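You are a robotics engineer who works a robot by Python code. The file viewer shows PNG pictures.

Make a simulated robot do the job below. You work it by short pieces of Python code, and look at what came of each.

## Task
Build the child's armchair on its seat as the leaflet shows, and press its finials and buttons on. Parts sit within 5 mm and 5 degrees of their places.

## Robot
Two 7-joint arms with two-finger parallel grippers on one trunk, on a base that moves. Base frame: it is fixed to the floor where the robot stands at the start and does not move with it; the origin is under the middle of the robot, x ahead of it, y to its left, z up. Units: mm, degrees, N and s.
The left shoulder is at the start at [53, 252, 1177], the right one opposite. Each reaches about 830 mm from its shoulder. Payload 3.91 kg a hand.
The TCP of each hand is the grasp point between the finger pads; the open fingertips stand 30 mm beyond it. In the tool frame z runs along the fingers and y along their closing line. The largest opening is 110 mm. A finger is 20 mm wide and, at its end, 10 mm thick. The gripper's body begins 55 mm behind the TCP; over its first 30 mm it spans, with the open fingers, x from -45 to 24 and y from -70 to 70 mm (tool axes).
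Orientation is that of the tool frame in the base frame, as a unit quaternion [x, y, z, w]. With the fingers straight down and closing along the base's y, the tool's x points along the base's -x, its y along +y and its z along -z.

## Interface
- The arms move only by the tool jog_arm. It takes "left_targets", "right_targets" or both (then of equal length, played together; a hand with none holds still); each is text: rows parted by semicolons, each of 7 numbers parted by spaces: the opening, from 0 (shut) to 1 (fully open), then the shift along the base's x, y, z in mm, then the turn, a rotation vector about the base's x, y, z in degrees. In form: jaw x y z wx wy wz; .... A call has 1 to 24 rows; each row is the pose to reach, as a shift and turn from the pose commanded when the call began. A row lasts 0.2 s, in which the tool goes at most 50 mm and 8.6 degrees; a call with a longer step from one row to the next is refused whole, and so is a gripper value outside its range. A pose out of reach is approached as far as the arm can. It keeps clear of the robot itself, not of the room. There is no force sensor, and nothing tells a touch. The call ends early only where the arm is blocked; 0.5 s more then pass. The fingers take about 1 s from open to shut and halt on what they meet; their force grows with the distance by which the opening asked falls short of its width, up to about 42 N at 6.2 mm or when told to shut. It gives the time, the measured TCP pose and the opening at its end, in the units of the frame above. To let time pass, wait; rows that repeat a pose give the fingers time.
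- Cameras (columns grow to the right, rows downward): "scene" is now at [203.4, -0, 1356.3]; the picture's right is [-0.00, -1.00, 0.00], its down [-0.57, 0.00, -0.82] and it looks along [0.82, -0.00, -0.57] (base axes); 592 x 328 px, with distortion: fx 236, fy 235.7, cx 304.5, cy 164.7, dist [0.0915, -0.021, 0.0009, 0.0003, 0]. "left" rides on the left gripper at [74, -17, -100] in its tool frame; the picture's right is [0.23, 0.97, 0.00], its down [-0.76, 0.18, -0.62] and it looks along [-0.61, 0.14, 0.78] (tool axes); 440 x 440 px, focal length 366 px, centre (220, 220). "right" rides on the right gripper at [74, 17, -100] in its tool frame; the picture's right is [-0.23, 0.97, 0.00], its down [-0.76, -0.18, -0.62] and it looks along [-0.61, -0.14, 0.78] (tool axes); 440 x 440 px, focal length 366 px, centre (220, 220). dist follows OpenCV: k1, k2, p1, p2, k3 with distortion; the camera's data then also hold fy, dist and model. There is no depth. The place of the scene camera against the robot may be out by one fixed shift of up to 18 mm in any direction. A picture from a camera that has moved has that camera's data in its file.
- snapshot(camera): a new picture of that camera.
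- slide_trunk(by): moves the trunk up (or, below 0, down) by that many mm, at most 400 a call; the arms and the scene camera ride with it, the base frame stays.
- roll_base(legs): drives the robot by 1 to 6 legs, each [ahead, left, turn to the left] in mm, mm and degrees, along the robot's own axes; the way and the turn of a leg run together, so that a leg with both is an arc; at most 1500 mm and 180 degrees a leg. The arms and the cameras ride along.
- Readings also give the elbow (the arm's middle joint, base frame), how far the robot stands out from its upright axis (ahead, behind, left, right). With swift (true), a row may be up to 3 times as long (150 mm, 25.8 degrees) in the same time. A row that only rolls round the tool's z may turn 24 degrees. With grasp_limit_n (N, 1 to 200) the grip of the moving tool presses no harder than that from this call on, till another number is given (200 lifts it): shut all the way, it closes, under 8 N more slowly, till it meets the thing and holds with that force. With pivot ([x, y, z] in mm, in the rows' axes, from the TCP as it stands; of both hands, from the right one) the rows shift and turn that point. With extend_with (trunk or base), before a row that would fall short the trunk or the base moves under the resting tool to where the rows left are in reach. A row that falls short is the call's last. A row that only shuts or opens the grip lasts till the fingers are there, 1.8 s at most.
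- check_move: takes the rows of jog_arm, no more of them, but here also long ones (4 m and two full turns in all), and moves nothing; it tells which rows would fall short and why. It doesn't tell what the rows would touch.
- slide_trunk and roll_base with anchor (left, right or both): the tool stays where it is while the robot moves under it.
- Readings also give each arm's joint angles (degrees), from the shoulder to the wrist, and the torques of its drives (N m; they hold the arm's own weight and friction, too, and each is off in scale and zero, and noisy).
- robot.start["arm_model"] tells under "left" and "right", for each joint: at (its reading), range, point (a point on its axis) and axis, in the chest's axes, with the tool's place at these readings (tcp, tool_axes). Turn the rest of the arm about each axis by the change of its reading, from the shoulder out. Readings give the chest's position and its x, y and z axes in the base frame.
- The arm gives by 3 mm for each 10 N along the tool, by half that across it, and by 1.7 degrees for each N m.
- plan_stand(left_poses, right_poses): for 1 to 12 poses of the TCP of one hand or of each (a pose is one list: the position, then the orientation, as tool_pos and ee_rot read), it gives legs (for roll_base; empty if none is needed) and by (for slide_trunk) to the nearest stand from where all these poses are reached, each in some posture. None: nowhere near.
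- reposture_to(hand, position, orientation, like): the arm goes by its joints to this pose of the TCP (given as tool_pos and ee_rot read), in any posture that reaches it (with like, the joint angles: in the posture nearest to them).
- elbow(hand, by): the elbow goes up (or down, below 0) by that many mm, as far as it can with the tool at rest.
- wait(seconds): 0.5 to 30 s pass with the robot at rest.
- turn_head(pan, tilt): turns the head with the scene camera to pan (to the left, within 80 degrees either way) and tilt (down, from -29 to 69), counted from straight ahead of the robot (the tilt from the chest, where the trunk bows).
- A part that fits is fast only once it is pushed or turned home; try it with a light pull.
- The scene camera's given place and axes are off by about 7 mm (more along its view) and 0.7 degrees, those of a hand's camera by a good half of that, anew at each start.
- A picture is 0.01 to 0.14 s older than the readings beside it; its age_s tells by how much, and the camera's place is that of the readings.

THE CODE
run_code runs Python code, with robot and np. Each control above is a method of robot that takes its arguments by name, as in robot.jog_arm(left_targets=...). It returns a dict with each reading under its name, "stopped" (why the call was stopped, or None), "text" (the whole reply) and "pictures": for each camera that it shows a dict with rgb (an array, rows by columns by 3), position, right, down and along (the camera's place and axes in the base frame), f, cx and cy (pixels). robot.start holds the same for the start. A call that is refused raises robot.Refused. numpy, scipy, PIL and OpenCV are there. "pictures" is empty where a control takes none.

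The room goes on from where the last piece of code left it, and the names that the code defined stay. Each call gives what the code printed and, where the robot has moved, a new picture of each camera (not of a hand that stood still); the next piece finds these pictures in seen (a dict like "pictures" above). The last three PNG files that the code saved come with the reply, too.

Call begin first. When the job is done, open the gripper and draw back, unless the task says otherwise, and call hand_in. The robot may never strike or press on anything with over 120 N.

Request:
begin()

```text
The code runs in /workdir/runs/start0.
time_s: 0.0
left_tool_pos: [426.8, 65.5, 1170.1]
left_ee_rot: [0.001, 1.0, 0.0, 0.0]
left_width: 109.9
left_joint angles: [122.9, 21.1, -70.5, 100.3, 104.5, -110.6, 83.6]
left_joint torques: [16.23, -1.03, 8.38, -1.83, 0.05, 0.15, -0.11]
left_elbow: [366.9, 344.9, 1244.3]
right_tool_pos: [259.3, -149.8, 1232.4]
right_ee_rot: [0.0, 1.0, 0.0, 0.0]
right_width: 110.2
right_joint angles: [127.9, 32.4, -51.4, 127.9, -47.3, 115.2, -69.9]
right_joint torques: [10.87, -1.06, 6.9, -2.9, 0.2, 0.01, 0.08]
right_elbow: [331.0, -410.1, 1272.5]
trunk travel left (down, up): [-437.0, 78.0]
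robot x, y, heading: [-0.8, 2.6, -0.2]
stands out: [476.0, 280.0, 413.0, 487.0]
chest position: [35.1, 0.2, 1185.6]
chest axes: [[0.9235, 0.0, -0.3835], [0.0, 1.0, 0.0], [0.3835, 0.0, 0.9235]]
head pan, tilt: [0.0, 35.0]
at 0 s; pictures: scene, right, left
```

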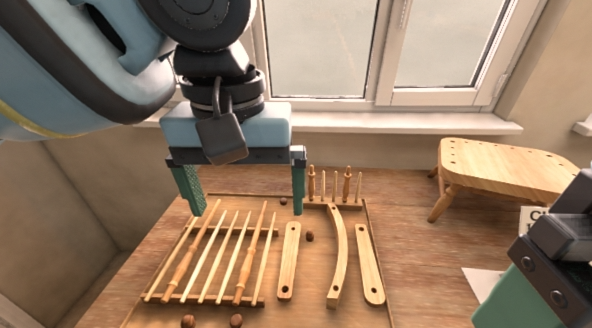

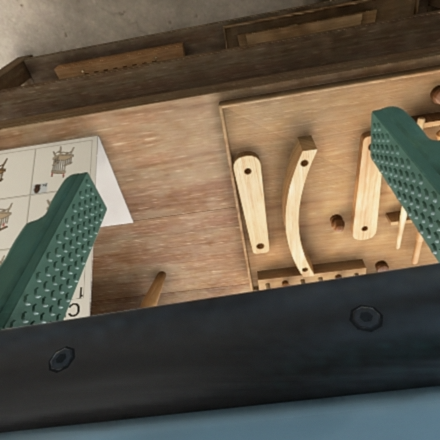

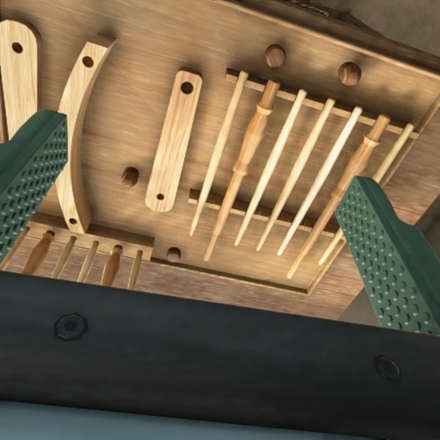

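```python
import time
for k,v in robot.start.items():
    if k!='pictures': print(k, v)
for k,p in robot.start['pictures'].items():
    print(k,{a:(b if a!='rgb' else b.shape) for a,b in p.items()})
print([m for m in dir(robot) if not m.startswith('_')])
```

```text
stopped None
text time_s: 0.0
left_tool_pos: [426.8, 65.5, 1170.1]
left_ee_rot: [0.001, 1.0, 0.0, 0.0]
left_width: 109.9
left_joint angles: [122.9, 21.1, -70.5, 100.3, 104.5, -110.6, 83.6]
left_joint torques: [16.23, -1.03, 8.38, -1.83, 0.05, 0.15, -0.11]
left_elbow: [366.9, 344.9, 1244.3]
right_tool_pos: [259.3, -149.8, 1232.4]
right_ee_rot: [0.0, 1.0, 0.0, 0.0]
right_width: 110.2
right_joint angles: [127.9, 32.4, -51.4, 127.9, -47.3, 115.2, -69.9]
right_joint torques: [10.87, -1.06, 6.9, -2.9, 0.2, 0.01, 0.08]
right_elbow: [331.0, -410.1, 1272.5]
trunk travel left (down, up): [-437.0, 78.0]
robot x, y, heading: [-0.8, 2.6, -0.2]
stands out: [476.0, 280.0, 413.0, 487.0]
chest position: [35.1, 0.2, 1185.6]
chest axes: [[0.9235, 0.0, -0.3835], [0.0, 1.0, 0.0], [0.3835, 0.0, 0.9235]]
head pan, tilt: [0.0, 35.0]
time_s 0.0
left_tool_pos [426.8, 65.5, 1170.1]
left_ee_rot [0.001, 1.0, 0.0, 0.0]
left_width 109.9
left_joint angles [122.9, 21.1, -70.5, 100.3, 104.5, -110.6, 83.6]
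left_joint torques [16.23, -1.03, 8.38, -1.83, 0.05, 0.15, -0.11]
left_elbow [366.9, 344.9, 1244.3]
right_tool_pos [259.3, -149.8, 1232.4]
right_ee_rot [0.0, 1.0, 0.0, 0.0]
right_width 110.2
right_joint angles [127.9, 32.4, -51.4, 127.9, -47.3, 115.2, -69.9]
right_joint torques [10.87, -1.06, 6.9, -2.9, 0.2, 0.01, 0.08]
right_elbow [331.0, -410.1, 1272.5]
trunk travel left (down, up) [-437.0, 78.0]
robot x, y, heading [-0.8, 2.6, -0.2]
stands out [476.0, 280.0, 413.0, 487.0]
chest position [35.1, 0.2, 1185.6]
chest axes [[0.9235, 0.0, -0.3835], [0.0, 1.0, 0.0], [0.3835, 0.0, 0.9235]]
head pan, tilt [0.0, 35.0]
arm_model {'left': {'at': [122.85, 21.08, -70.5, 100.33, 104.48, -110.64, 83.6], 'range': [[-66.0, 170.0], [-23.0, 147.0], [-147.0, 147.0], [2.0, 144.0], [-164.0, 164.0], [-115.0, 115.0], [-172.0, 172.0]], 'point': [[20.0, 182.0, 0.0], [20.0, 252.0, 0.0], [98.3, 287.9, 50.5], [284.0, 345.3, 182.4], [303.9, 259.8, 235.8], [295.9, 65.6, 312.3], [317.0, 65.6, 261.5]], 'axis': [[0.0, -1.0, 0.0], [-0.5425, 0.0, 0.8401], [-0.7838, -0.3597, -0.5062], [0.6123, -0.3115, -0.7267], [0.0384, 0.9298, -0.3662], [-0.9177, -0.1121, -0.381], [-0.3835, 0.0004, 0.9236]], 'slides': [False, False, False, False, False, False, False], 'tcp': [368.7, 65.5, 136.8], 'tool_axes': [[-0.9236, -0.0007, -0.3835], [-0.0005, 1.0, -0.0007], [0.3835, -0.0004, -0.9236]]}, 'right': {'at': [127.95, 32.42, -51.36, 127.9, -47.25, 115.16, -69.85], 'range': [[-66.0, 170.0], [-23.0, 147.0], [-147.0, 147.0], [2.0, 144.0], [-164.0, 164.0], [-115.0, 115.0], [-172.0, 172.0]], 'point': [[20.0, -182.0, 0.0], [20.0, -252.0, 0.0], [86.5, -305.5, 51.8], [239.9, -410.7, 195.2], [210.3, -327.7, 248.2], [116.0, -150.2, 305.2], [137.2, -150.2, 254.4]], 'axis': [[0.0, -1.0, 0.0], [0.6149, 0.0, -0.7886], [0.6656, -0.5362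, 0.5191], [-0.7443, -0.5271, 0.4101], [-0.4513, 0.8496, 0.2729], [-0.8667, -0.3445, -0.3607], [0.3842, 0.0001, -0.9233]], 'slides': [False, False, False, False, False, False, False], 'tcp': [189.0, -150.2, 129.8], 'tool_axes': [[-0.9233, -0.0001, -0.3842], [-0.0001, 1.0, 0.0001], [0.3842, 0.0001, -0.9233]]}}
scene {'position': array([ 203.4,   -0. , 1356.3]), 'right': array([-1.e-04, -1.e+00,  0.e+00]), 'down': array([-0.5734,  0.    , -0.8193]), 'along': array([ 8.193e-01, -1.000e-04, -5.734e-01]), 'f': 236.0, 'cx': 304.5, 'cy': 164.7, 'fy': 235.7, 'dist': array([ 0.0915, -0.021 ,  0.0009,  0.0003,  0.    ]), 'model': 'radial', 'age_s': 0.026, 'rgb': (328, 592, 3)}
right {'position': array([ 184.8, -133.1, 1332.4]), 'right': array([0.2264, 0.9741, 0.0019]), 'down': array([ 0.7609, -0.1781,  0.624 ]), 'along': array([ 0.6082, -0.1398, -0.7814]), 'f': 365.6, 'cx': 220.0, 'cy': 220.0, 'age_s': 0.037, 'rgb': (440, 440, 3)}
left {'position': array([ 353.1,   48.6, 1268.9]), 'right': array([-0.2289,  0.9735, -0.001 ]), 'down': array([0.7616, 0.1797, 0.6227]), 'along': array([ 0.6062,  0.1418, -0.7825]), 'f': 365.6, 'cx': 220.0, 'cy': 220.0, 'age_s': 0.041, 'rgb': (440, 440, 3)}
['Refused', 'start']
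at 0 s; pictures: none, as the robot has not moved
```

```python
import cv2, json, pickle
from PIL import Image
from scipy.spatial.transform import Rotation as Rot
np.set_printoptions(precision=2, suppress=True, linewidth=160)
S={'last':robot.start}
def save(name, rgb, z=2, crop=None):
    im=rgb
    if crop is not None:
        x0,y0,x1,y1=crop; im=im[y0:y1,x0:x1]
    im=cv2.resize(np.ascontiguousarray(im),None,fx=z,fy=z,interpolation=cv2.INTER_CUBIC)
    Image.fromarray(im).save(name+'.png')
def snap(c):
    r=robot.snapshot(camera=c)
    return r['pictures'][c]
r=robot.turn_head(pan=-35,tilt=45); print(r['text']); 
p=snap('scene'); save('a',p['rgb'],2.5)
r=robot.turn_head(pan=0,tilt=60)
p=snap('scene'); save('b',p['rgb'],2.5)
```

```text
time_s: 1.4
left_tool_pos: [426.8, 65.5, 1170.1]
left_ee_rot: [0.001, 1.0, 0.0, 0.0]
left_width: 109.9
left_joint angles: [122.9, 21.1, -70.5, 100.3, 104.5, -110.6, 83.6]
left_joint torques: [16.13, -1.4, 8.36, -2.0, 0.01, 0.13, -0.12]
left_elbow: [366.9, 344.9, 1244.3]
right_tool_pos: [259.3, -149.8, 1232.4]
right_ee_rot: [0.0, 1.0, 0.0, 0.0]
right_width: 110.2
right_joint angles: [127.9, 32.4, -51.4, 127.9, -47.3, 115.2, -69.9]
right_joint torques: [11.03, -1.07, 7.01, -3.05, 0.24, 0.02, 0.05]
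right_elbow: [331.0, -410.1, 1272.5]
trunk travel left (down, up): [-437.0, 78.0]
robot x, y, heading: [-0.8, 2.6, -0.2]
stands out: [476.0, 280.0, 413.0, 487.0]
chest position: [35.1, 0.2, 1185.6]
chest axes: [[0.9235, 0.0, -0.3835], [0.0, 1.0, 0.0], [0.3835, 0.0, 0.9235]]
head pan, tilt: [-34.9, 45.1]
at 3 s; pictures: scene, a.png, b.png
```

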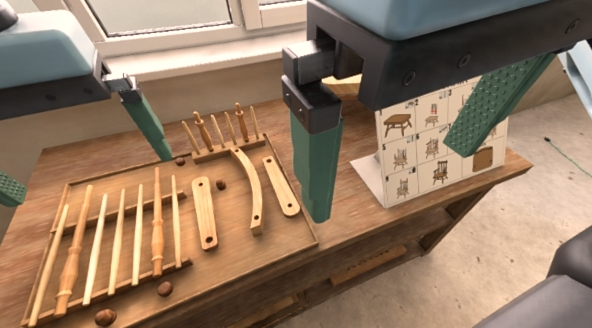

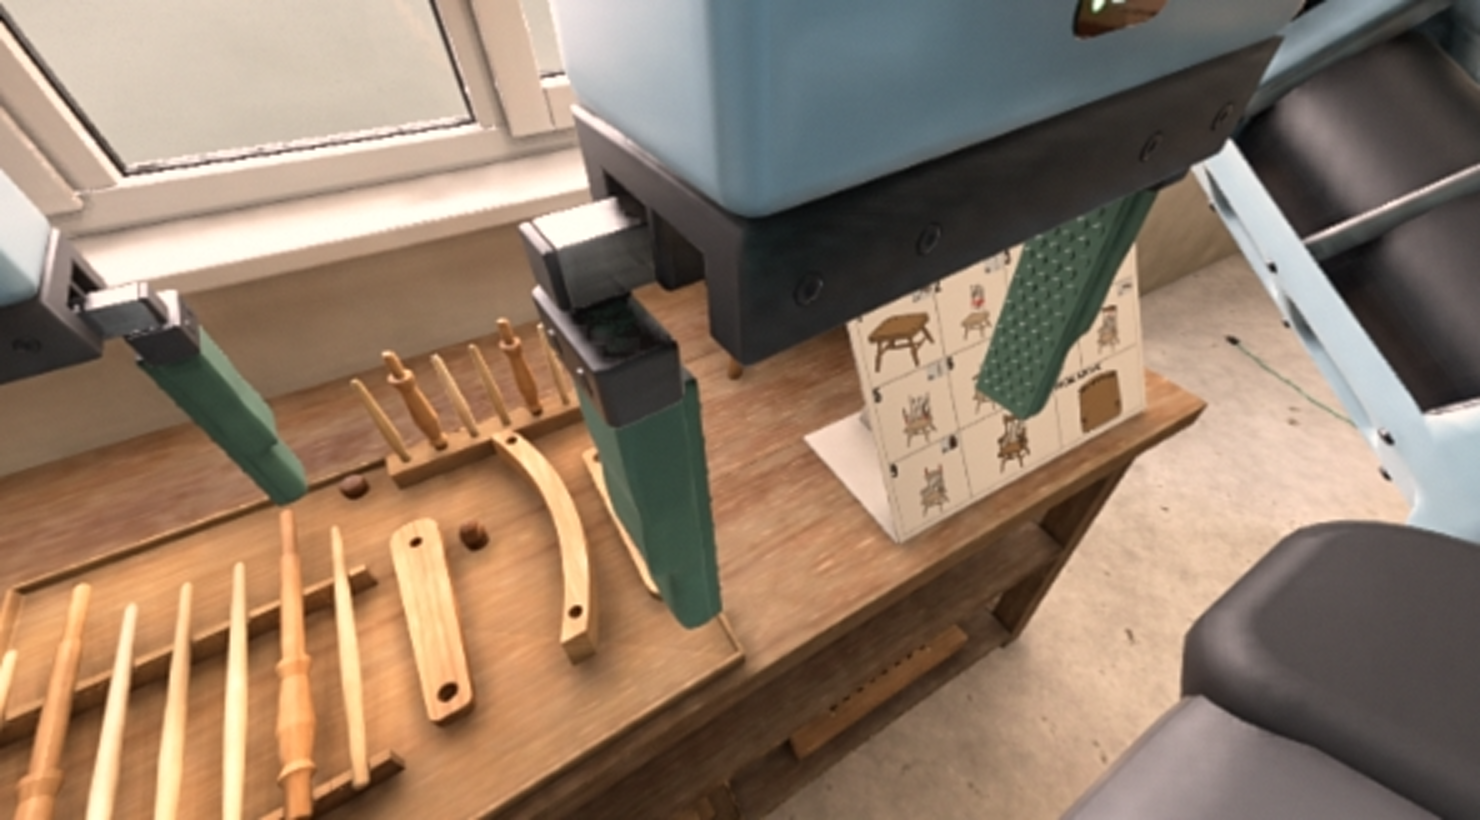

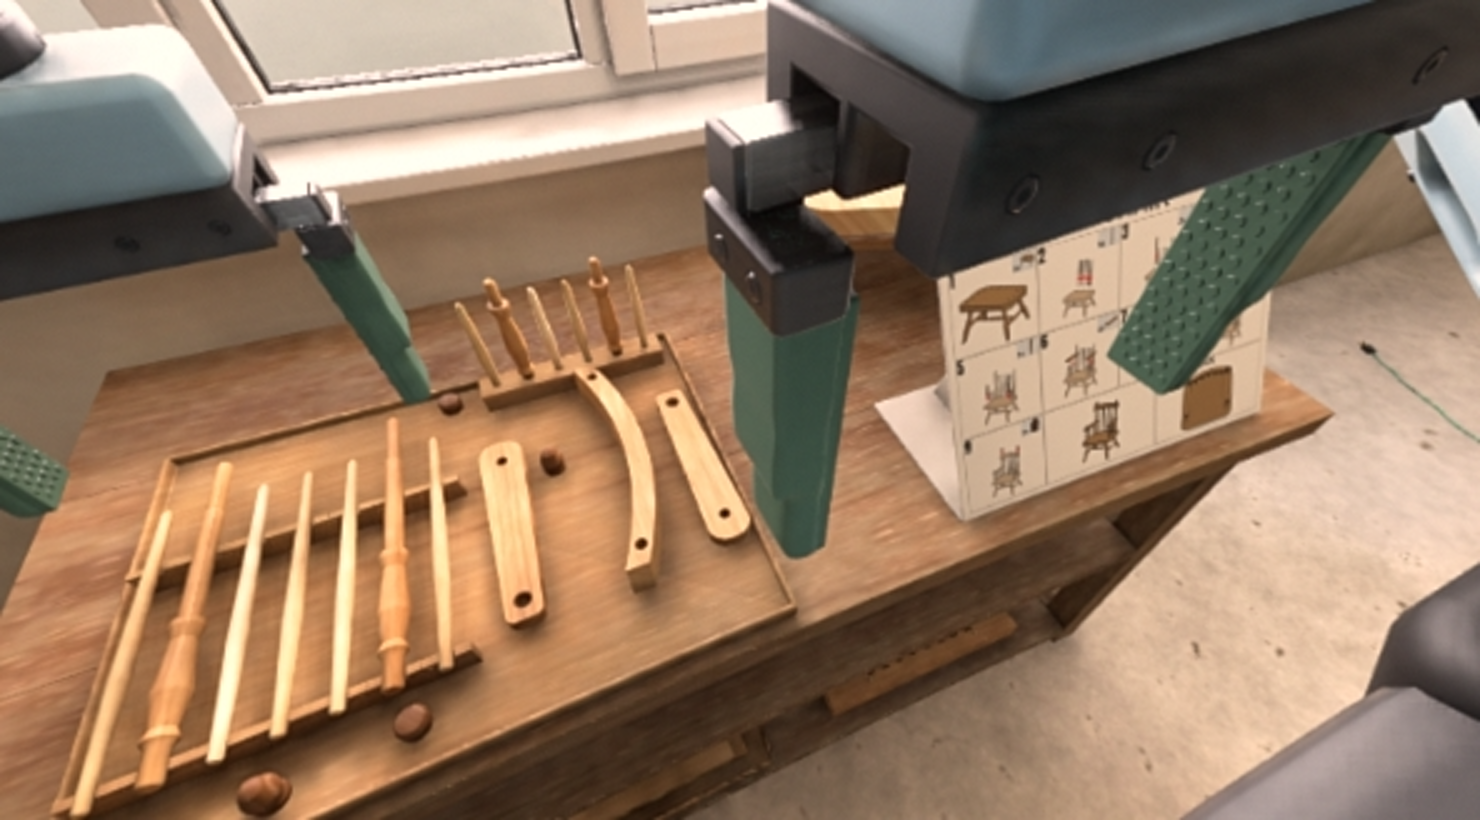

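```python
print(r['text']); print(r['stopped'])
print({a:b for a,b in p.items() if a!='rgb'})
print({a:b for a,b in seen['scene'].items() if a!='rgb'})
```

```text
time_s: 2.5
left_tool_pos: [426.8, 65.5, 1170.1]
left_ee_rot: [0.001, 1.0, 0.0, 0.0]
left_width: 109.9
left_joint angles: [122.9, 21.1, -70.5, 100.3, 104.5, -110.6, 83.6]
left_joint torques: [16.03, -1.22, 8.51, -1.48, 0.02, 0.11, -0.08]
left_elbow: [366.9, 344.9, 1244.3]
right_tool_pos: [259.3, -149.8, 1232.4]
right_ee_rot: [0.0, 1.0, 0.0, 0.0]
right_width: 110.2
right_joint angles: [127.9, 32.4, -51.4, 127.9, -47.3, 115.2, -69.9]
right_joint torques: [10.79, -0.95, 6.82, -2.92, 0.22, 0.03, 0.02]
right_elbow: [331.0, -410.1, 1272.5]
trunk travel left (down, up): [-437.0, 78.0]
robot x, y, heading: [-0.8, 2.6, -0.2]
stands out: [476.0, 280.0, 413.0, 487.0]
chest position: [35.1, 0.2, 1185.6]
chest axes: [[0.9235, 0.0, -0.3835], [0.0, 1.0, 0.0], [0.3835, 0.0, 0.9235]]
head pan, tilt: [-26.6, 48.5]
cut short: leg 1
None
{'position': array([ 179.5,  -42.8, 1332. ]), 'right': array([-0.45, -0.89,  0.  ]), 'down': array([-0.67,  0.34, -0.66]), 'along': array([ 0.59, -0.3 , -0.75]), 'f': 236.0, 'cx': 304.5, 'cy': 164.7, 'fy': 235.7, 'dist': array([ 0.09, -0.02,  0.  ,  0.  ,  0.  ]), 'model': 'radial', 'age_s': 0.038}
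{'position': array([ 179.5,  -42.8, 1332. ]), 'right': array([-0.45, -0.89,  0.  ]), 'down': array([-0.67,  0.34, -0.66]), 'along': array([ 0.59, -0.3 , -0.75]), 'f': 236.0, 'cx': 304.5, 'cy': 164.7, 'fy': 235.7, 'dist': array([ 0.09, -0.02,  0.  ,  0.  ,  0.  ]), 'model': 'radial', 'age_s': 0.038}
at 3 s; pictures: none, as the robot has not moved
```

```python
def ray(p,u,v):
    x=(u-p['cx'])/p['f']; y=(v-p['cy'])/p.get('fy',p['f'])
    if 'dist' in p:
        K=np.array([[p['f'],0,p['cx']],[0,p['fy'],p['cy']],[0,0,1]])
        x,y=cv2.undistortPoints(np.array([[[u,v]]],float),K,np.array(p['dist']))[0,0]
    d=np.array(p['right'])*x+np.array(p['down'])*y+np.array(p['along'])
    return np.array(p['position'],float), d/np.linalg.norm(d)
def proj(p,X):
    X=np.atleast_2d(np.array(X,float))-p['position']
    x=X@p['right']; y=X@p['down']; z=X@p['along']
    x=x/z;y=y/z
    if 'dist' in p:
        k1,k2,p1,p2,k3=p['dist']; r2=x*x+y*y; c=1+k1*r2+k2*r2**2+k3*r2**3
        x,y=x*c+2*p1*x*y+p2*(r2+2*x*x), y*c+p1*(r2+2*y*y)+2*p2*x*y
    return np.squeeze(np.stack([p['cx']+p['f']*x,p['cy']+p.get('fy',p['f'])*y],-1))
def tri(obs):
    A=np.zeros((3,3));b=np.zeros(3)
    for p,u,v in obs:
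        o,d=ray(p,u,v);M=np.eye(3)-np.outer(d,d);A+=M;b+=M@o
    X=np.linalg.solve(A,b)
    return X,[round(float(np.linalg.norm(proj(p,X)-[u,v])),1) for p,u,v in obs]
def onz(p,u,v,z):
    o,d=ray(p,u,v);return o+d*(z-o[2])/d[2]
P0=robot.start['pictures']
print(tri([(P0['scene'],188,321),(P0['left'],349,73)]))
print(tri([(P0['scene'],236,320),(P0['left'],275,55)]))
print(tri([(P0['scene'],285,289),(P0['left'],187,88)]))
print(tri([(P0['scene'],293,228),(P0['left'],160,197),(P0['right'],364,228)]))
print(tri([(P0['scene'],335,288),(P0['left'],88,62),(P0['right'],304,162)]))
print(tri([(P0['scene'],374,289),(P0['left'],17,48),(P0['right'],247,171)]))
for nm,uv in [('leafBL',(965/2.5,517/2.5)),('leafBR',(1260/2.5,415/2.5)),('tablecorner',(1332/2.5,412/2.5)),('tableFL',(105/2.5,372/2.5)),('traycorner',(793/2.5,608/2.5))]:
    print(nm,onz(p,*uv,850))
for uv in [(431,221),(430,176),(440,140),(196,166)]: print(onz(P0['scene'],*uv,850))
```

```text
(array([468.46, 269.48, 724.2 ]), [1.4, 2.1])
(array([469.61, 158.8 , 721.12]), [1.7, 2.6])
(array([543.4 ,  47.27, 716.36]), [2.1, 3.6])
(array([690.47,  34.41, 789.75]), [2.7, 5.5, 1.3])
(array([499.64, -70.19, 817.05]), [4.4, 7.5, 1.8])
(array([ 513.39, -163.92,  787.8 ]), [3.9, 6.4, 1.8])
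leafBL [ 359.13 -344.81  850.  ]
leafBR [ 326.87 -693.05  850.  ]
tablecorner [ 299.   -758.31  850.  ]
tableFL [929.6  372.66 850.  ]
traycorner [ 353.19 -159.33  850.  ]
[ 658.46 -345.68  850.  ]
[ 859.51 -430.06  850.  ]
[1111.22 -577.85  850.  ]
[918.86 395.95 850.  ]
at 3 s; pictures: none, as the robot has not moved
```

```python
def upd(r):
    S['last']=r
    return r
def cur(h):
    r=S['last']; return np.array(r[h+'_tool_pos'],float), Rot.from_quat(r[h+'_ee_rot'])
JAW={'left':1.0,'right':1.0}
CMD={h:cur(h) for h in ('left','right')}
def Rm(x=None,y=None,z=None):
    if x is None: 
        z=np.array(z,float);z/=np.linalg.norm(z);y=np.array(y,float);y-=z*(y@z);y/=np.linalg.norm(y);x=np.cross(y,z)
    else:
        z=np.array(z,float);z/=np.linalg.norm(z);x=np.array(x,float);x-=z*(x@z);x/=np.linalg.norm(x);y=np.cross(z,x)
    return Rot.from_matrix(np.stack([x,y,z],1))
def mkrows(p0,R0,wps,step=45,astep=8,jaw0=1):
    # wps: list of (pos,R,jaw)
    rows=[];pp,RR=p0,R0
    for pos,R,jaw in wps:
        pos=np.array(pos,float)
        rv=(R*RR.inv()).as_rotvec()
        n=int(max(1,np.ceil(np.linalg.norm(pos-pp)/step),np.ceil(np.degrees(np.linalg.norm(rv))/astep)))
        for i in range(1,n+1):
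            t=i/n
            rows.append((pp+(pos-pp)*t, Rot.from_rotvec(rv*t)*RR, jaw))
        pp,RR=pos,R
    return rows
def rowtxt(rows,p0,R0):
    return '; '.join('%.4f '%j+' '.join('%.3f'%v for v in list(p-p0)+list((R*R0.inv()).as_rotvec(degrees=True))) for p,R,j in rows)
def extra(r):
    base=('time_s','left_','right_','trunk travel','robot x','stands out','chest ','head pan')
    return [l for l in r['text'].split('\n') if not l.startswith(base)]
def st(h):
    r=S['last'];p,R=cur(h)
    print(h,'pos',p,'cmd',CMD[h][0],'angerr',(R*CMD[h][1].inv()).as_rotvec(degrees=True),'w',r[h+'_width'],'q',r[h+'_joint angles'])
def path(h,wps,step=45,astep=8,quiet=False,**kw):
    p0,R0=CMD[h]
    wps=[(w[0] if w[0] is not None else p0,(w[1] if len(w)>1 and w[1] is not None else R0),(w[2] if len(w)>2 and w[2] is not None else JAW[h])) for w in wps]
    rows=mkrows(p0,R0,wps,step,astep)
    ok=True
    while rows:
        ch,rows=rows[:24],rows[24:]
        p0,R0=CMD[h]
        r=upd(robot.jog_arm(**{h+'_targets':rowtxt(ch,p0,R0)},**kw))
        JAW[h]=ch[-1][2]
        ex=extra(r)
        if r['stopped'] or ex:
            print('!!',r['stopped'],ex)
        if r['stopped'] or any(('short' in e or 'block' in e) for e in ex):
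            CMD[h]=cur(h); ok=False; break
        CMD[h]=(ch[-1][0],ch[-1][1])
    if not quiet: st(h)
    return ok
def move(h,pos=None,R=None,jaw=None,**kw): return path(h,[(pos,R,jaw)],**kw)
def rel(h,d,**kw): return move(h,CMD[h][0]+np.array(d,float),**kw)
def check(h,wps):
    p0,R0=CMD[h]
    rows=[(np.array(w[0],float),w[1],JAW[h]) for w in wps]
    r=robot.check_move(**{h+'_targets':rowtxt(rows,p0,R0)})
    return r['text']
DOWN=Rm(y=[0,1,0],z=[0,0,-1])
print(check('left',[([400,330,1150],DOWN)]))
print(check('right',[([330,-330,1200],DOWN)]))
```

```text
every row is in reach
every row is in reach
at 3 s; pictures: scene
```

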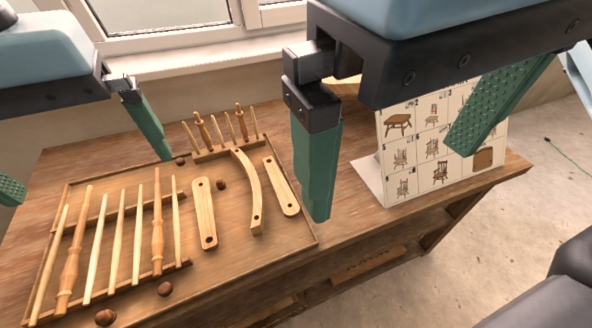

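```python
move('left',[400,330,1170],DOWN)
move('right',[260,-420,1230],DOWN)
r=upd(robot.turn_head(pan=0,tilt=50)); print(extra(r), r['head pan, tilt'])
p=snap('scene'); save('a',p['rgb'],2.5)
```

```text
!! None ["left joints allow a turn about the tool's z of: [220.0, -120.0]"]
left pos [ 400.7  330.5 1168.5] cmd [ 400.  330. 1170.] angerr [0. 0. 0.] w 109.9 q [128.5, 65.0, -78.4, 114.0, 108.5, -111.2, 53.3]
!! None ['right hand out of reach, approached as far as the arm can: row 6 (row 6: joint 1, 6 at its end (1 is at the shoulder); short by 38.0 mm and 0.0 degrees)', "right joints allow a turn about the tool's z of: [290.0, -50.0]"]
right pos [ 260.6 -343.  1229.3] cmd [ 260.6 -343.  1229.3] angerr [0. 0. 0.] w 110.2 q [169.2, 76.7, -100.1, 129.4, -48.2, 115.3, -118.8]
[] [0.0, 50.0]
at 8 s; pictures: scene, right, left, a.png
```

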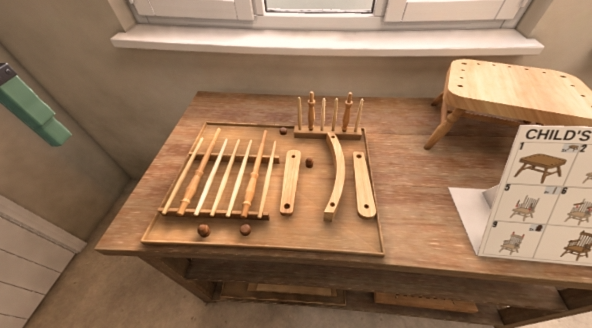

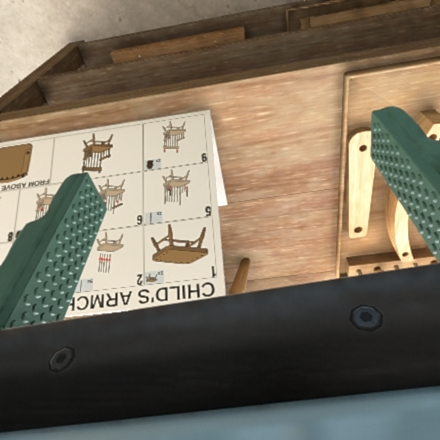

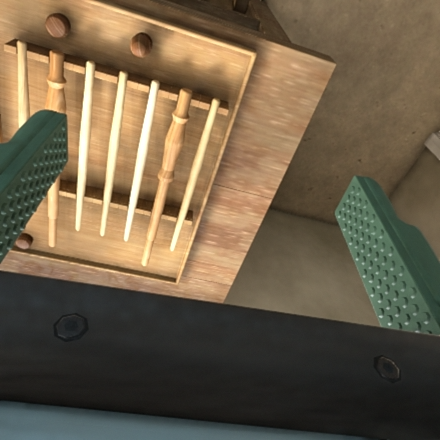

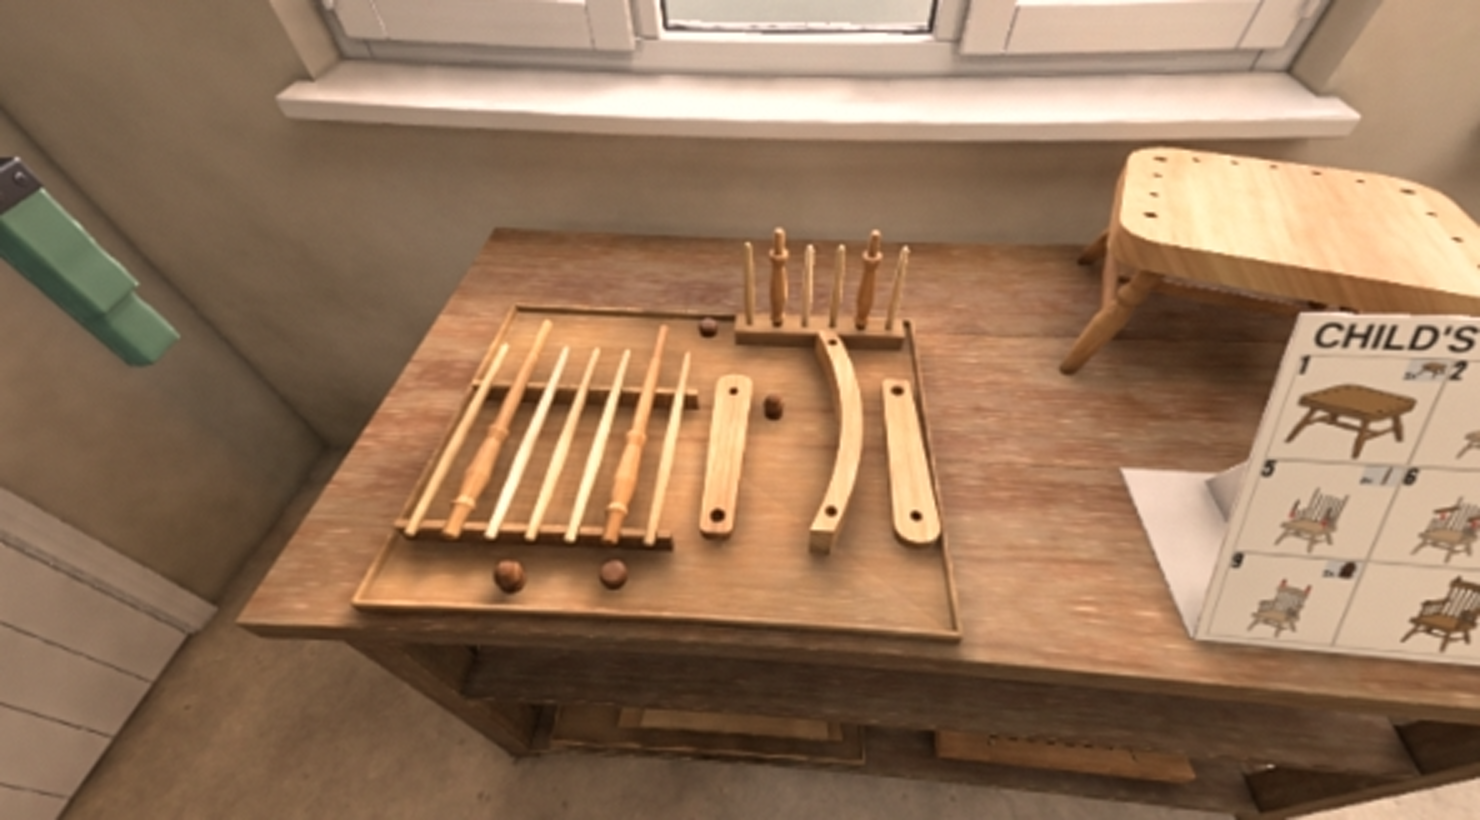

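```python
PS={}
PS['s0']=p
def extra(r):
    base=('time_s','left_','right_','trunk travel','robot x','stands out','chest ','head pan','left joints allow','right joints allow')
    return [l for l in r['text'].split('\n') if not l.startswith(base)]
r=upd(robot.turn_head(pan=-38,tilt=40)); print(extra(r), r['head pan, tilt'])
p=snap('scene'); PS['s1']=p; save('a',p['rgb'],2.5)
```

```text
[] [-38.1, 39.9]
at 9 s; pictures: scene, a.png
```

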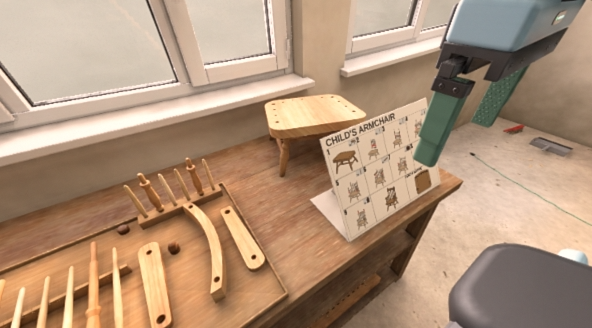

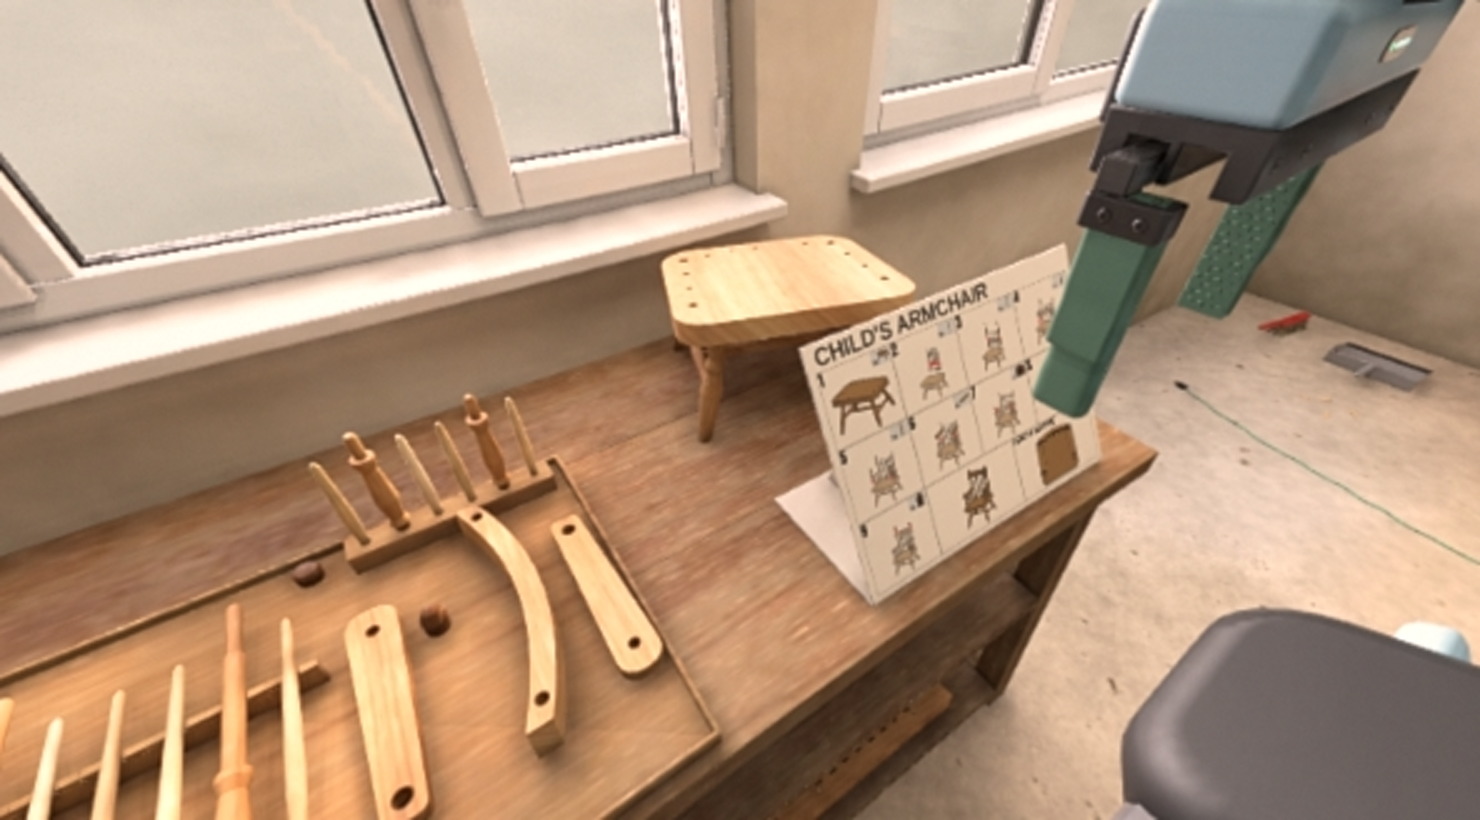

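```python
pr=snap('right'); PS['r1']=pr; save('a',pr['rgb'],2)
print(tri([(PS['s0'],1197/2.5,638/2.5),(PS['s1'],875/2.5,603/2.5),(pr,210,110),(P0['right'],99,137)]))
print(tri([(PS['s0'],1298/2.5,313/2.5),(PS['s1'],801/2.5,347/2.5),(pr,226,298)]))
for nm,uv in [('leafBR',(1100,460)),('tablecorner',(1157,453)),('leg',(705,438))]:
    print(nm,onz(PS['s1'],uv[0]/2.5,uv[1]/2.5,720))
for nm,uv in [('tFL',(238,623)),('tBL',(495,229)),('tF',(1400,705))]:
    print(nm,onz(PS['s0'],uv[0]/2.5,uv[1]/2.5,720))
AM=robot.start['arm_model']
def chest(r=None):
    r=r or S['last']; return np.array(r['chest position'],float), np.array(r['chest axes'],float).T
def fk_chest(h,q):
    m=AM[h]; R=np.eye(3); t=np.zeros(3); pts=[];axs=[]
    for i in range(7):
        a=np.array(m['axis'][i]);a=a/np.linalg.norm(a);pt=np.array(m['point'][i])
        pts.append(R@pt+t);axs.append(R@a)
        Ri=Rot.from_rotvec(a*np.radians(q[i]-m['at'][i])).as_matrix()
        t=R@(pt-Ri@pt)+t; R=R@Ri
    return R@np.array(m['tcp'])+t, R@np.array(m['tool_axes']).T, np.array(pts), np.array(axs)
def fk(h,q,ch=None):
    c,C=ch or chest(); p,R,pts,axs=fk_chest(h,q)
    return c+C@p, C@R, c+pts@C.T, axs@C.T
for h in ('left','right'):
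    p_,R_,pts,axs=fk(h,S['last'][h+'_joint angles']); print(p_,cur(h)[0],R_,pts,S['last'][h+'_elbow'])
```

```text
(array([ 391.74, -389.11,  779.81]), [4.2, 3.6, 5.1, 6.2])
(array([ 540.58, -401.92, 1027.62]), [0.6, 1.7, 4.2])
leafBR [ 369.84 -860.52  720.  ]
tablecorner [ 327.94 -939.7   720.  ]
leg [ 772.88 -421.82  720.  ]
tFL [424.33 524.84 720.  ]
tBL [1127.36  475.34  720.  ]
tF [ 351.73 -581.85  720.  ]
[ 399.95  331.29 1169.29] [ 400.6  330.6 1168.5] [[-1. -0. -0.]
 [-0.  1. -0.]
 [ 0. -0. -1.]] [[  49.98  181.8  1184.31]
 [  49.98  251.8  1184.31]
 [  89.92  342.36 1197.48]
 [ 206.84  541.23 1241.72]
 [ 282.72  487.54 1285.49]
 [ 400.2   331.4  1359.29]
 [ 400.15  331.4  1304.28]] [207.7, 542.0, 1240.6]
[ 260.   -343.95 1229.76] [ 260.4 -343.1 1229.3] [[-1.  0. -0.]
 [ 0.  1.  0.]
 [ 0.  0. -1.]] [[  49.98 -182.2  1184.31]
 [  49.98 -252.2  1184.31]
 [  62.41 -349.35 1203.66]
 [ 111.07 -569.28 1270.19]
 [ 169.31 -509.61 1330.37]
 [ 260.04 -344.   1419.74]
 [ 260.06 -344.02 1364.7 ]] [111.7, -571.3, 1269.9]
at 9 s; pictures: a.png
```

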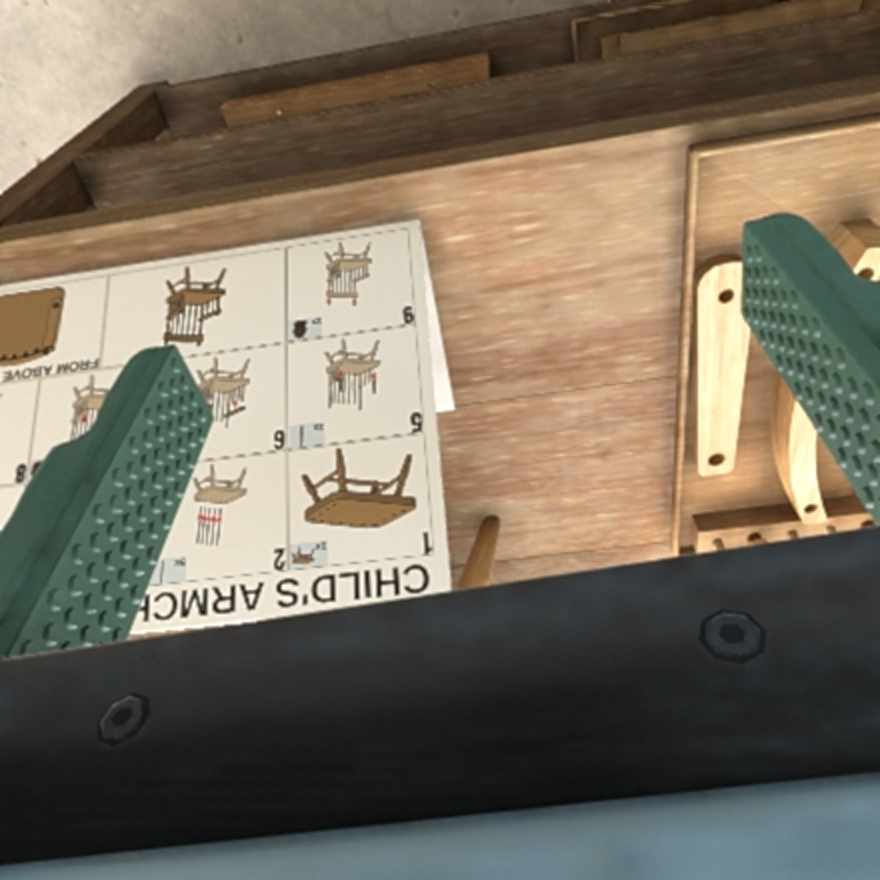

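```python
from scipy.optimize import least_squares
RNG=np.array(AM['left']['range'])
def ik(h,pos,R,q0,ch=None,iters=80,center=0.0):
    q=np.array(q0,float); Rt=R.as_matrix() if hasattr(R,'as_matrix') else R
    mid=RNG.mean(1); half=(RNG[:,1]-RNG[:,0])/2
    for it in range(iters):
        p,Rc,pts,axs=fk(h,q,ch)
        e=np.r_[(np.array(pos)-p)/300, Rot.from_matrix(Rt@Rc.T).as_rotvec()]
        J=np.r_[np.cross(axs,p-pts).T/300, axs.T]
        Ji=J.T@np.linalg.inv(J@J.T+1e-4*np.eye(6))
        dq=Ji@e
        if center>0:
            g=-((q-mid)/half)**5*center
            dq=dq+(np.eye(7)-Ji@J)@g
        n=np.abs(dq).max()
        if n>0.3: dq*=0.3/n
        q=np.clip(q+np.degrees(dq),RNG[:,0],RNG[:,1])
        if n<1e-4: break
    p,Rc,_,_=fk(h,q,ch)
    return q, np.linalg.norm(p-pos), np.degrees(np.linalg.norm(Rot.from_matrix(Rt@Rc.T).as_rotvec()))
def margin(q): return float(np.minimum(q-RNG[:,0],RNG[:,1]-q).min())
def iks(h,pos,R,ch=None,n=14,seed=0):
    rs=np.random.RandomState(seed); out=[]
    for i in range(n):
        q0=S['last'][h+'_joint angles'] if i==0 else RNG[:,0]+(RNG[:,1]-RNG[:,0])*(0.15+0.7*rs.rand(7))
        q,ep,ea=ik(h,np.array(pos,float),R,q0,ch,center=0.3)
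        if ep<2 and ea<1 and not any(np.abs(q-o).max()<15 for o in out): out.append(q)
    out.sort(key=lambda q:-margin(q))
    return out
def showik(h,pos,R,ch=None):
    for q in iks(h,pos,R,ch): print(np.round(q), 'm',round(margin(q)), 'elbow',np.round(fk(h,q,ch)[2][3]))
Rl=Rm(x=[0,0,1],z=[1,0,-0.1])
showik('right',[270,-500,960],Rl)
print()
Rl2=Rm(x=[-1,0,0],z=[0.6,0,-1])
showik('right',[330,-500,1020],Rl2)
```

```text
[-19.   5.  56. 130.  99. -42. 120.] m 14 elbow [-151. -304.  922.]
[-22.   7.  55. 130. -78.  38. -61.] m 14 elbow [-164. -317.  936.]
[ 25. 111. -86. 130. -85. -78. -20.] m 14 elbow [  46. -573. 1277.]
[ 157.   61.  126.  130.  -76. -101.  -16.] m 13 elbow [ 161. -555. 1272.]
[ 33. 111. -92. 130.  94.  75. 160.] m 12 elbow [  30. -573. 1274.]
[ -59.   38.   43.  130. -126.  -18.    1.] m 7 elbow [-192. -474. 1121.]

[-24.  58.  62. 134.  73. -83.  15.] m 10 elbow [ -50. -549. 1067.]
[137.  -5. 107. 134. 106.  82.  49.] m 10 elbow [ 356. -252. 1318.]
[ 132.   -6.  104.  134.  -72.  -87. -129.] m 10 elbow [ 366. -244. 1292.]
[  65.  122.  -61.  134.  -95.   36. -155.] m 10 elbow [ -46. -547. 1308.]
[ -34.   60.   67.  134. -105.   77. -164.] m 8 elbow [ -58. -555. 1095.]
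[ 24. 143. -48. 134.  35.   1.  87.] m 4 elbow [  61. -470. 1438.]
[  23.  144.  -48.  134. -118.   -2. -120.] m 3 elbow [  64. -467. 1440.]
at 9 s; pictures: none, as the robot has not moved
```

```python
Rl2=Rm(x=[-1,0,0],z=[0.6,0,-1])
print(check('right',[([300,-380,1150],Rl2),([320,-480,1030],Rl2)]))
print(check('right',[([300,-380,1150],Rl2),([320,-480,1030],Rl2),([320,-700,1030],Rl2)]))
```

```text
right hand would fall short: row 1, 2 (row 1: joint 4 at its end (1 is at the shoulder); short by 21.0 mm and 7.0 degrees; another posture of the arm reaches the last pose; with extend_with the robot looks for a place from which the rows are in reach)
right hand would fall short: row 1, 2, 3 (row 1: joint 4 at its end (1 is at the shoulder); short by 21.0 mm and 7.0 degrees; another posture of the arm reaches the last pose; with extend_with the robot looks for a place from which the rows are in reach)
at 9 s; pictures: scene
```

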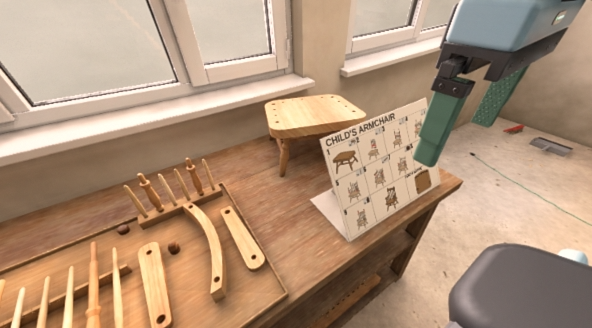

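```python
r=upd(robot.turn_head(pan=75,tilt=45)); print(extra(r), r['head pan, tilt'])
p=snap('scene'); save('a',p['rgb'],2)
r=upd(robot.turn_head(pan=-78,tilt=40)); print(extra(r), r['head pan, tilt'])
p=snap('scene'); save('b',p['rgb'],2)
r=upd(robot.turn_head(pan=0,tilt=69)); print(extra(r), r['head pan, tilt'])
p=snap('scene'); save('c',p['rgb'],2)
```

```text
[] [75.1, 45.0]
[] [-78.0, 40.0]
[] [-0.1, 68.7]
at 16 s; pictures: scene, a.png, b.png, c.png
```

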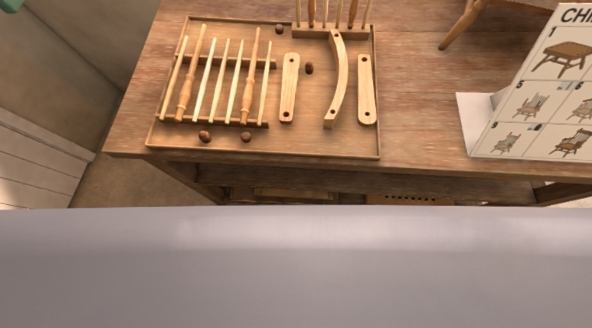

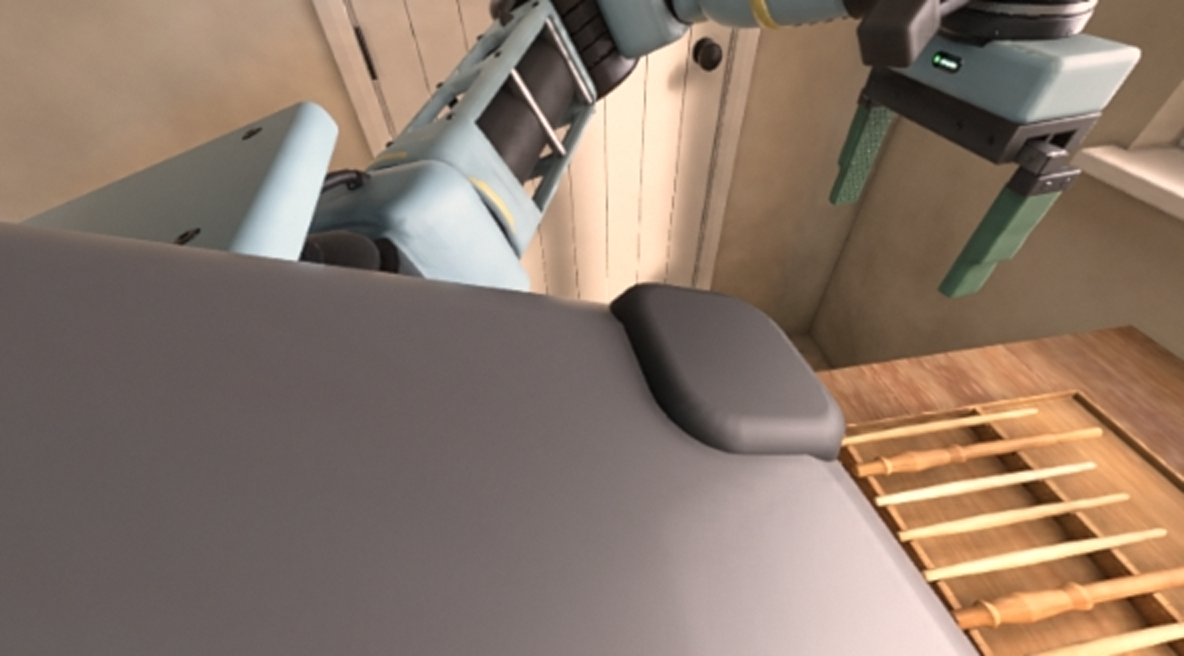

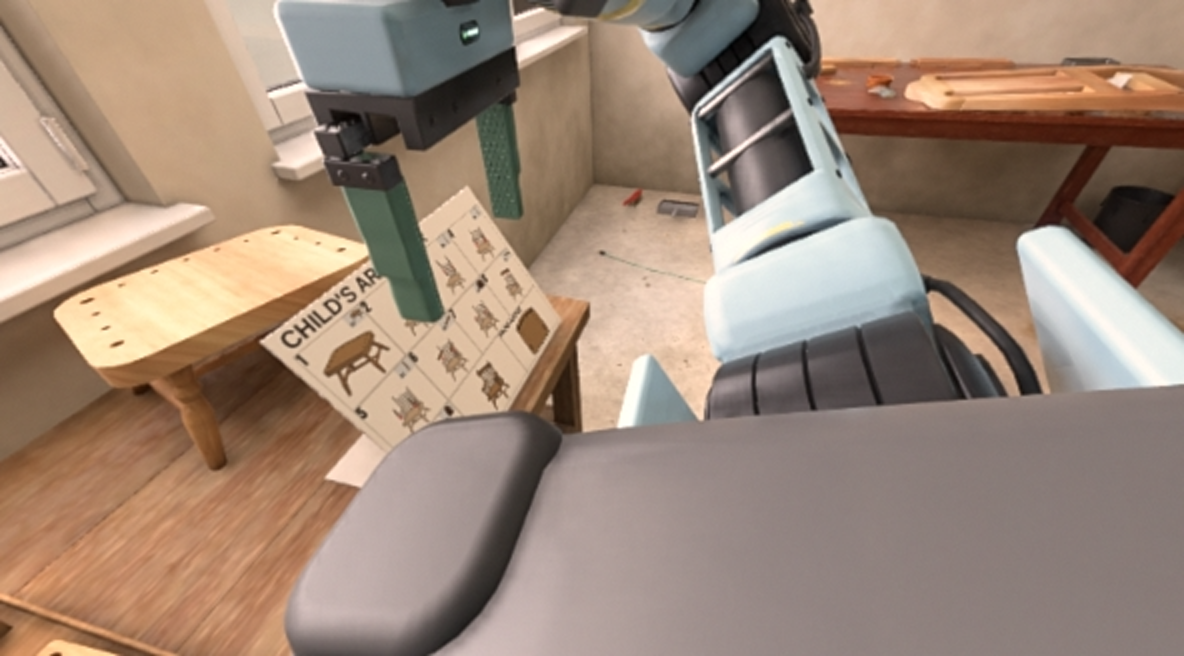

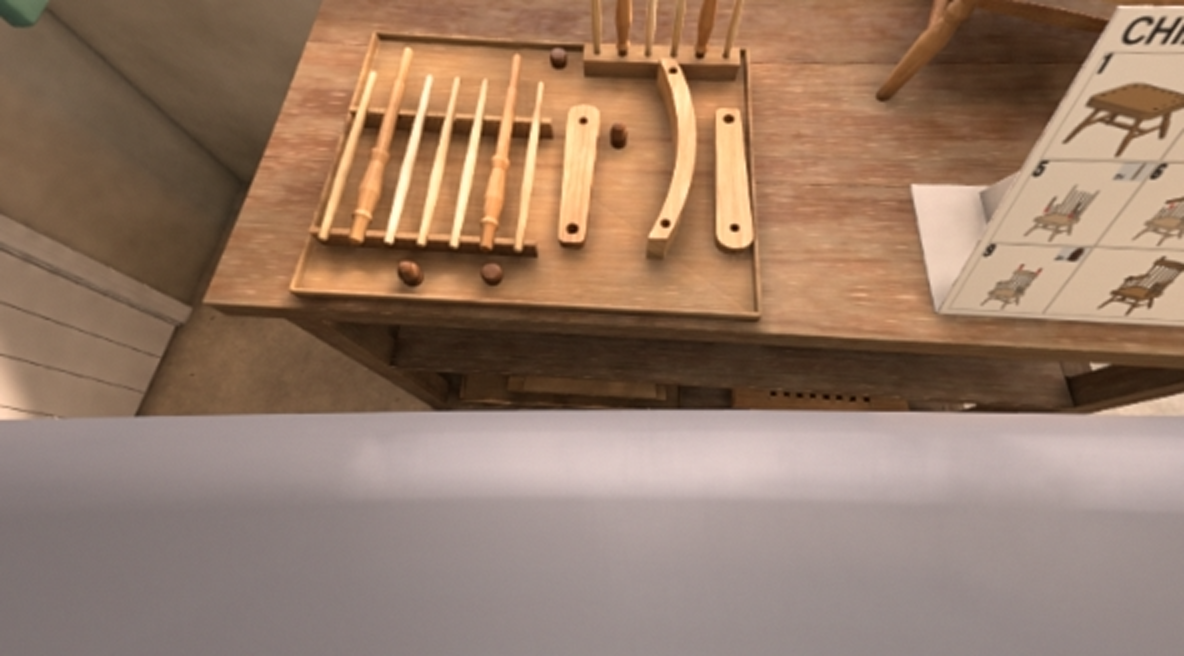

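```python
def sync():
    for h in ('left','right'): CMD[h]=cur(h)
def roll(legs,**kw):
    r=upd(robot.roll_base(legs=legs,**kw)); sync(); print('base',r['robot x, y, heading'],r['stopped'],extra(r)); return r
def head(pan,tilt):
    r=upd(robot.turn_head(pan=pan,tilt=tilt))
    if extra(r): print(extra(r), r['head pan, tilt'])
    return snap('scene')
head(0,40)
roll([[-150,-350,0]])
print(S['last']['text'])
p=head(-10,40); PS['s2']=p; save('a',p['rgb'],2.5)
print(check('right',[([230,-600,1150],Rl2),([300,-500,1030],Rl2),([300,-700,1030],Rl2)]))
```

```text
base [-152.2, -345.5, -0.4] None []
time_s: 21.4
left_tool_pos: [251.7, -20.8, 1168.6]
left_ee_rot: [0.002, 1.0, 0.0, 0.0]
left_width: 109.9
left_joint angles: [130.0, 65.1, -80.0, 114.0, 108.9, -110.7, 53.1]
left_joint torques: [11.14, -4.99, 8.21, -2.39, 0.1, 0.14, -0.11]
left_elbow: [61.1, 188.5, 1241.3]
right_tool_pos: [107.7, -694.7, 1230.9]
right_ee_rot: [0.002, 1.0, 0.0, 0.0]
right_width: 110.2
right_joint angles: [169.1, 76.7, -100.0, 129.4, -48.2, 115.4, -118.7]
right_joint torques: [5.86, -12.32, 6.8, -2.97, 0.22, 0.09, 0.06]
right_elbow: [-41.6, -919.8, 1268.2]
trunk travel left (down, up): [-443.0, 71.0]
robot x, y, heading: [-152.2, -345.5, -0.4]
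stands out: [453.0, 280.0, 613.0, 638.0]
chest position: [-118.6, -349.7, 1191.4]
chest axes: [[0.9291, -0.0046, -0.3699], [0.0048, 1.0, -0.0004], [0.3699, -0.0014, 0.9291]]
head pan, tilt: [-0.1, 40.0]
every row is in reach
at 23 s; pictures: scene, right, left, a.png
```

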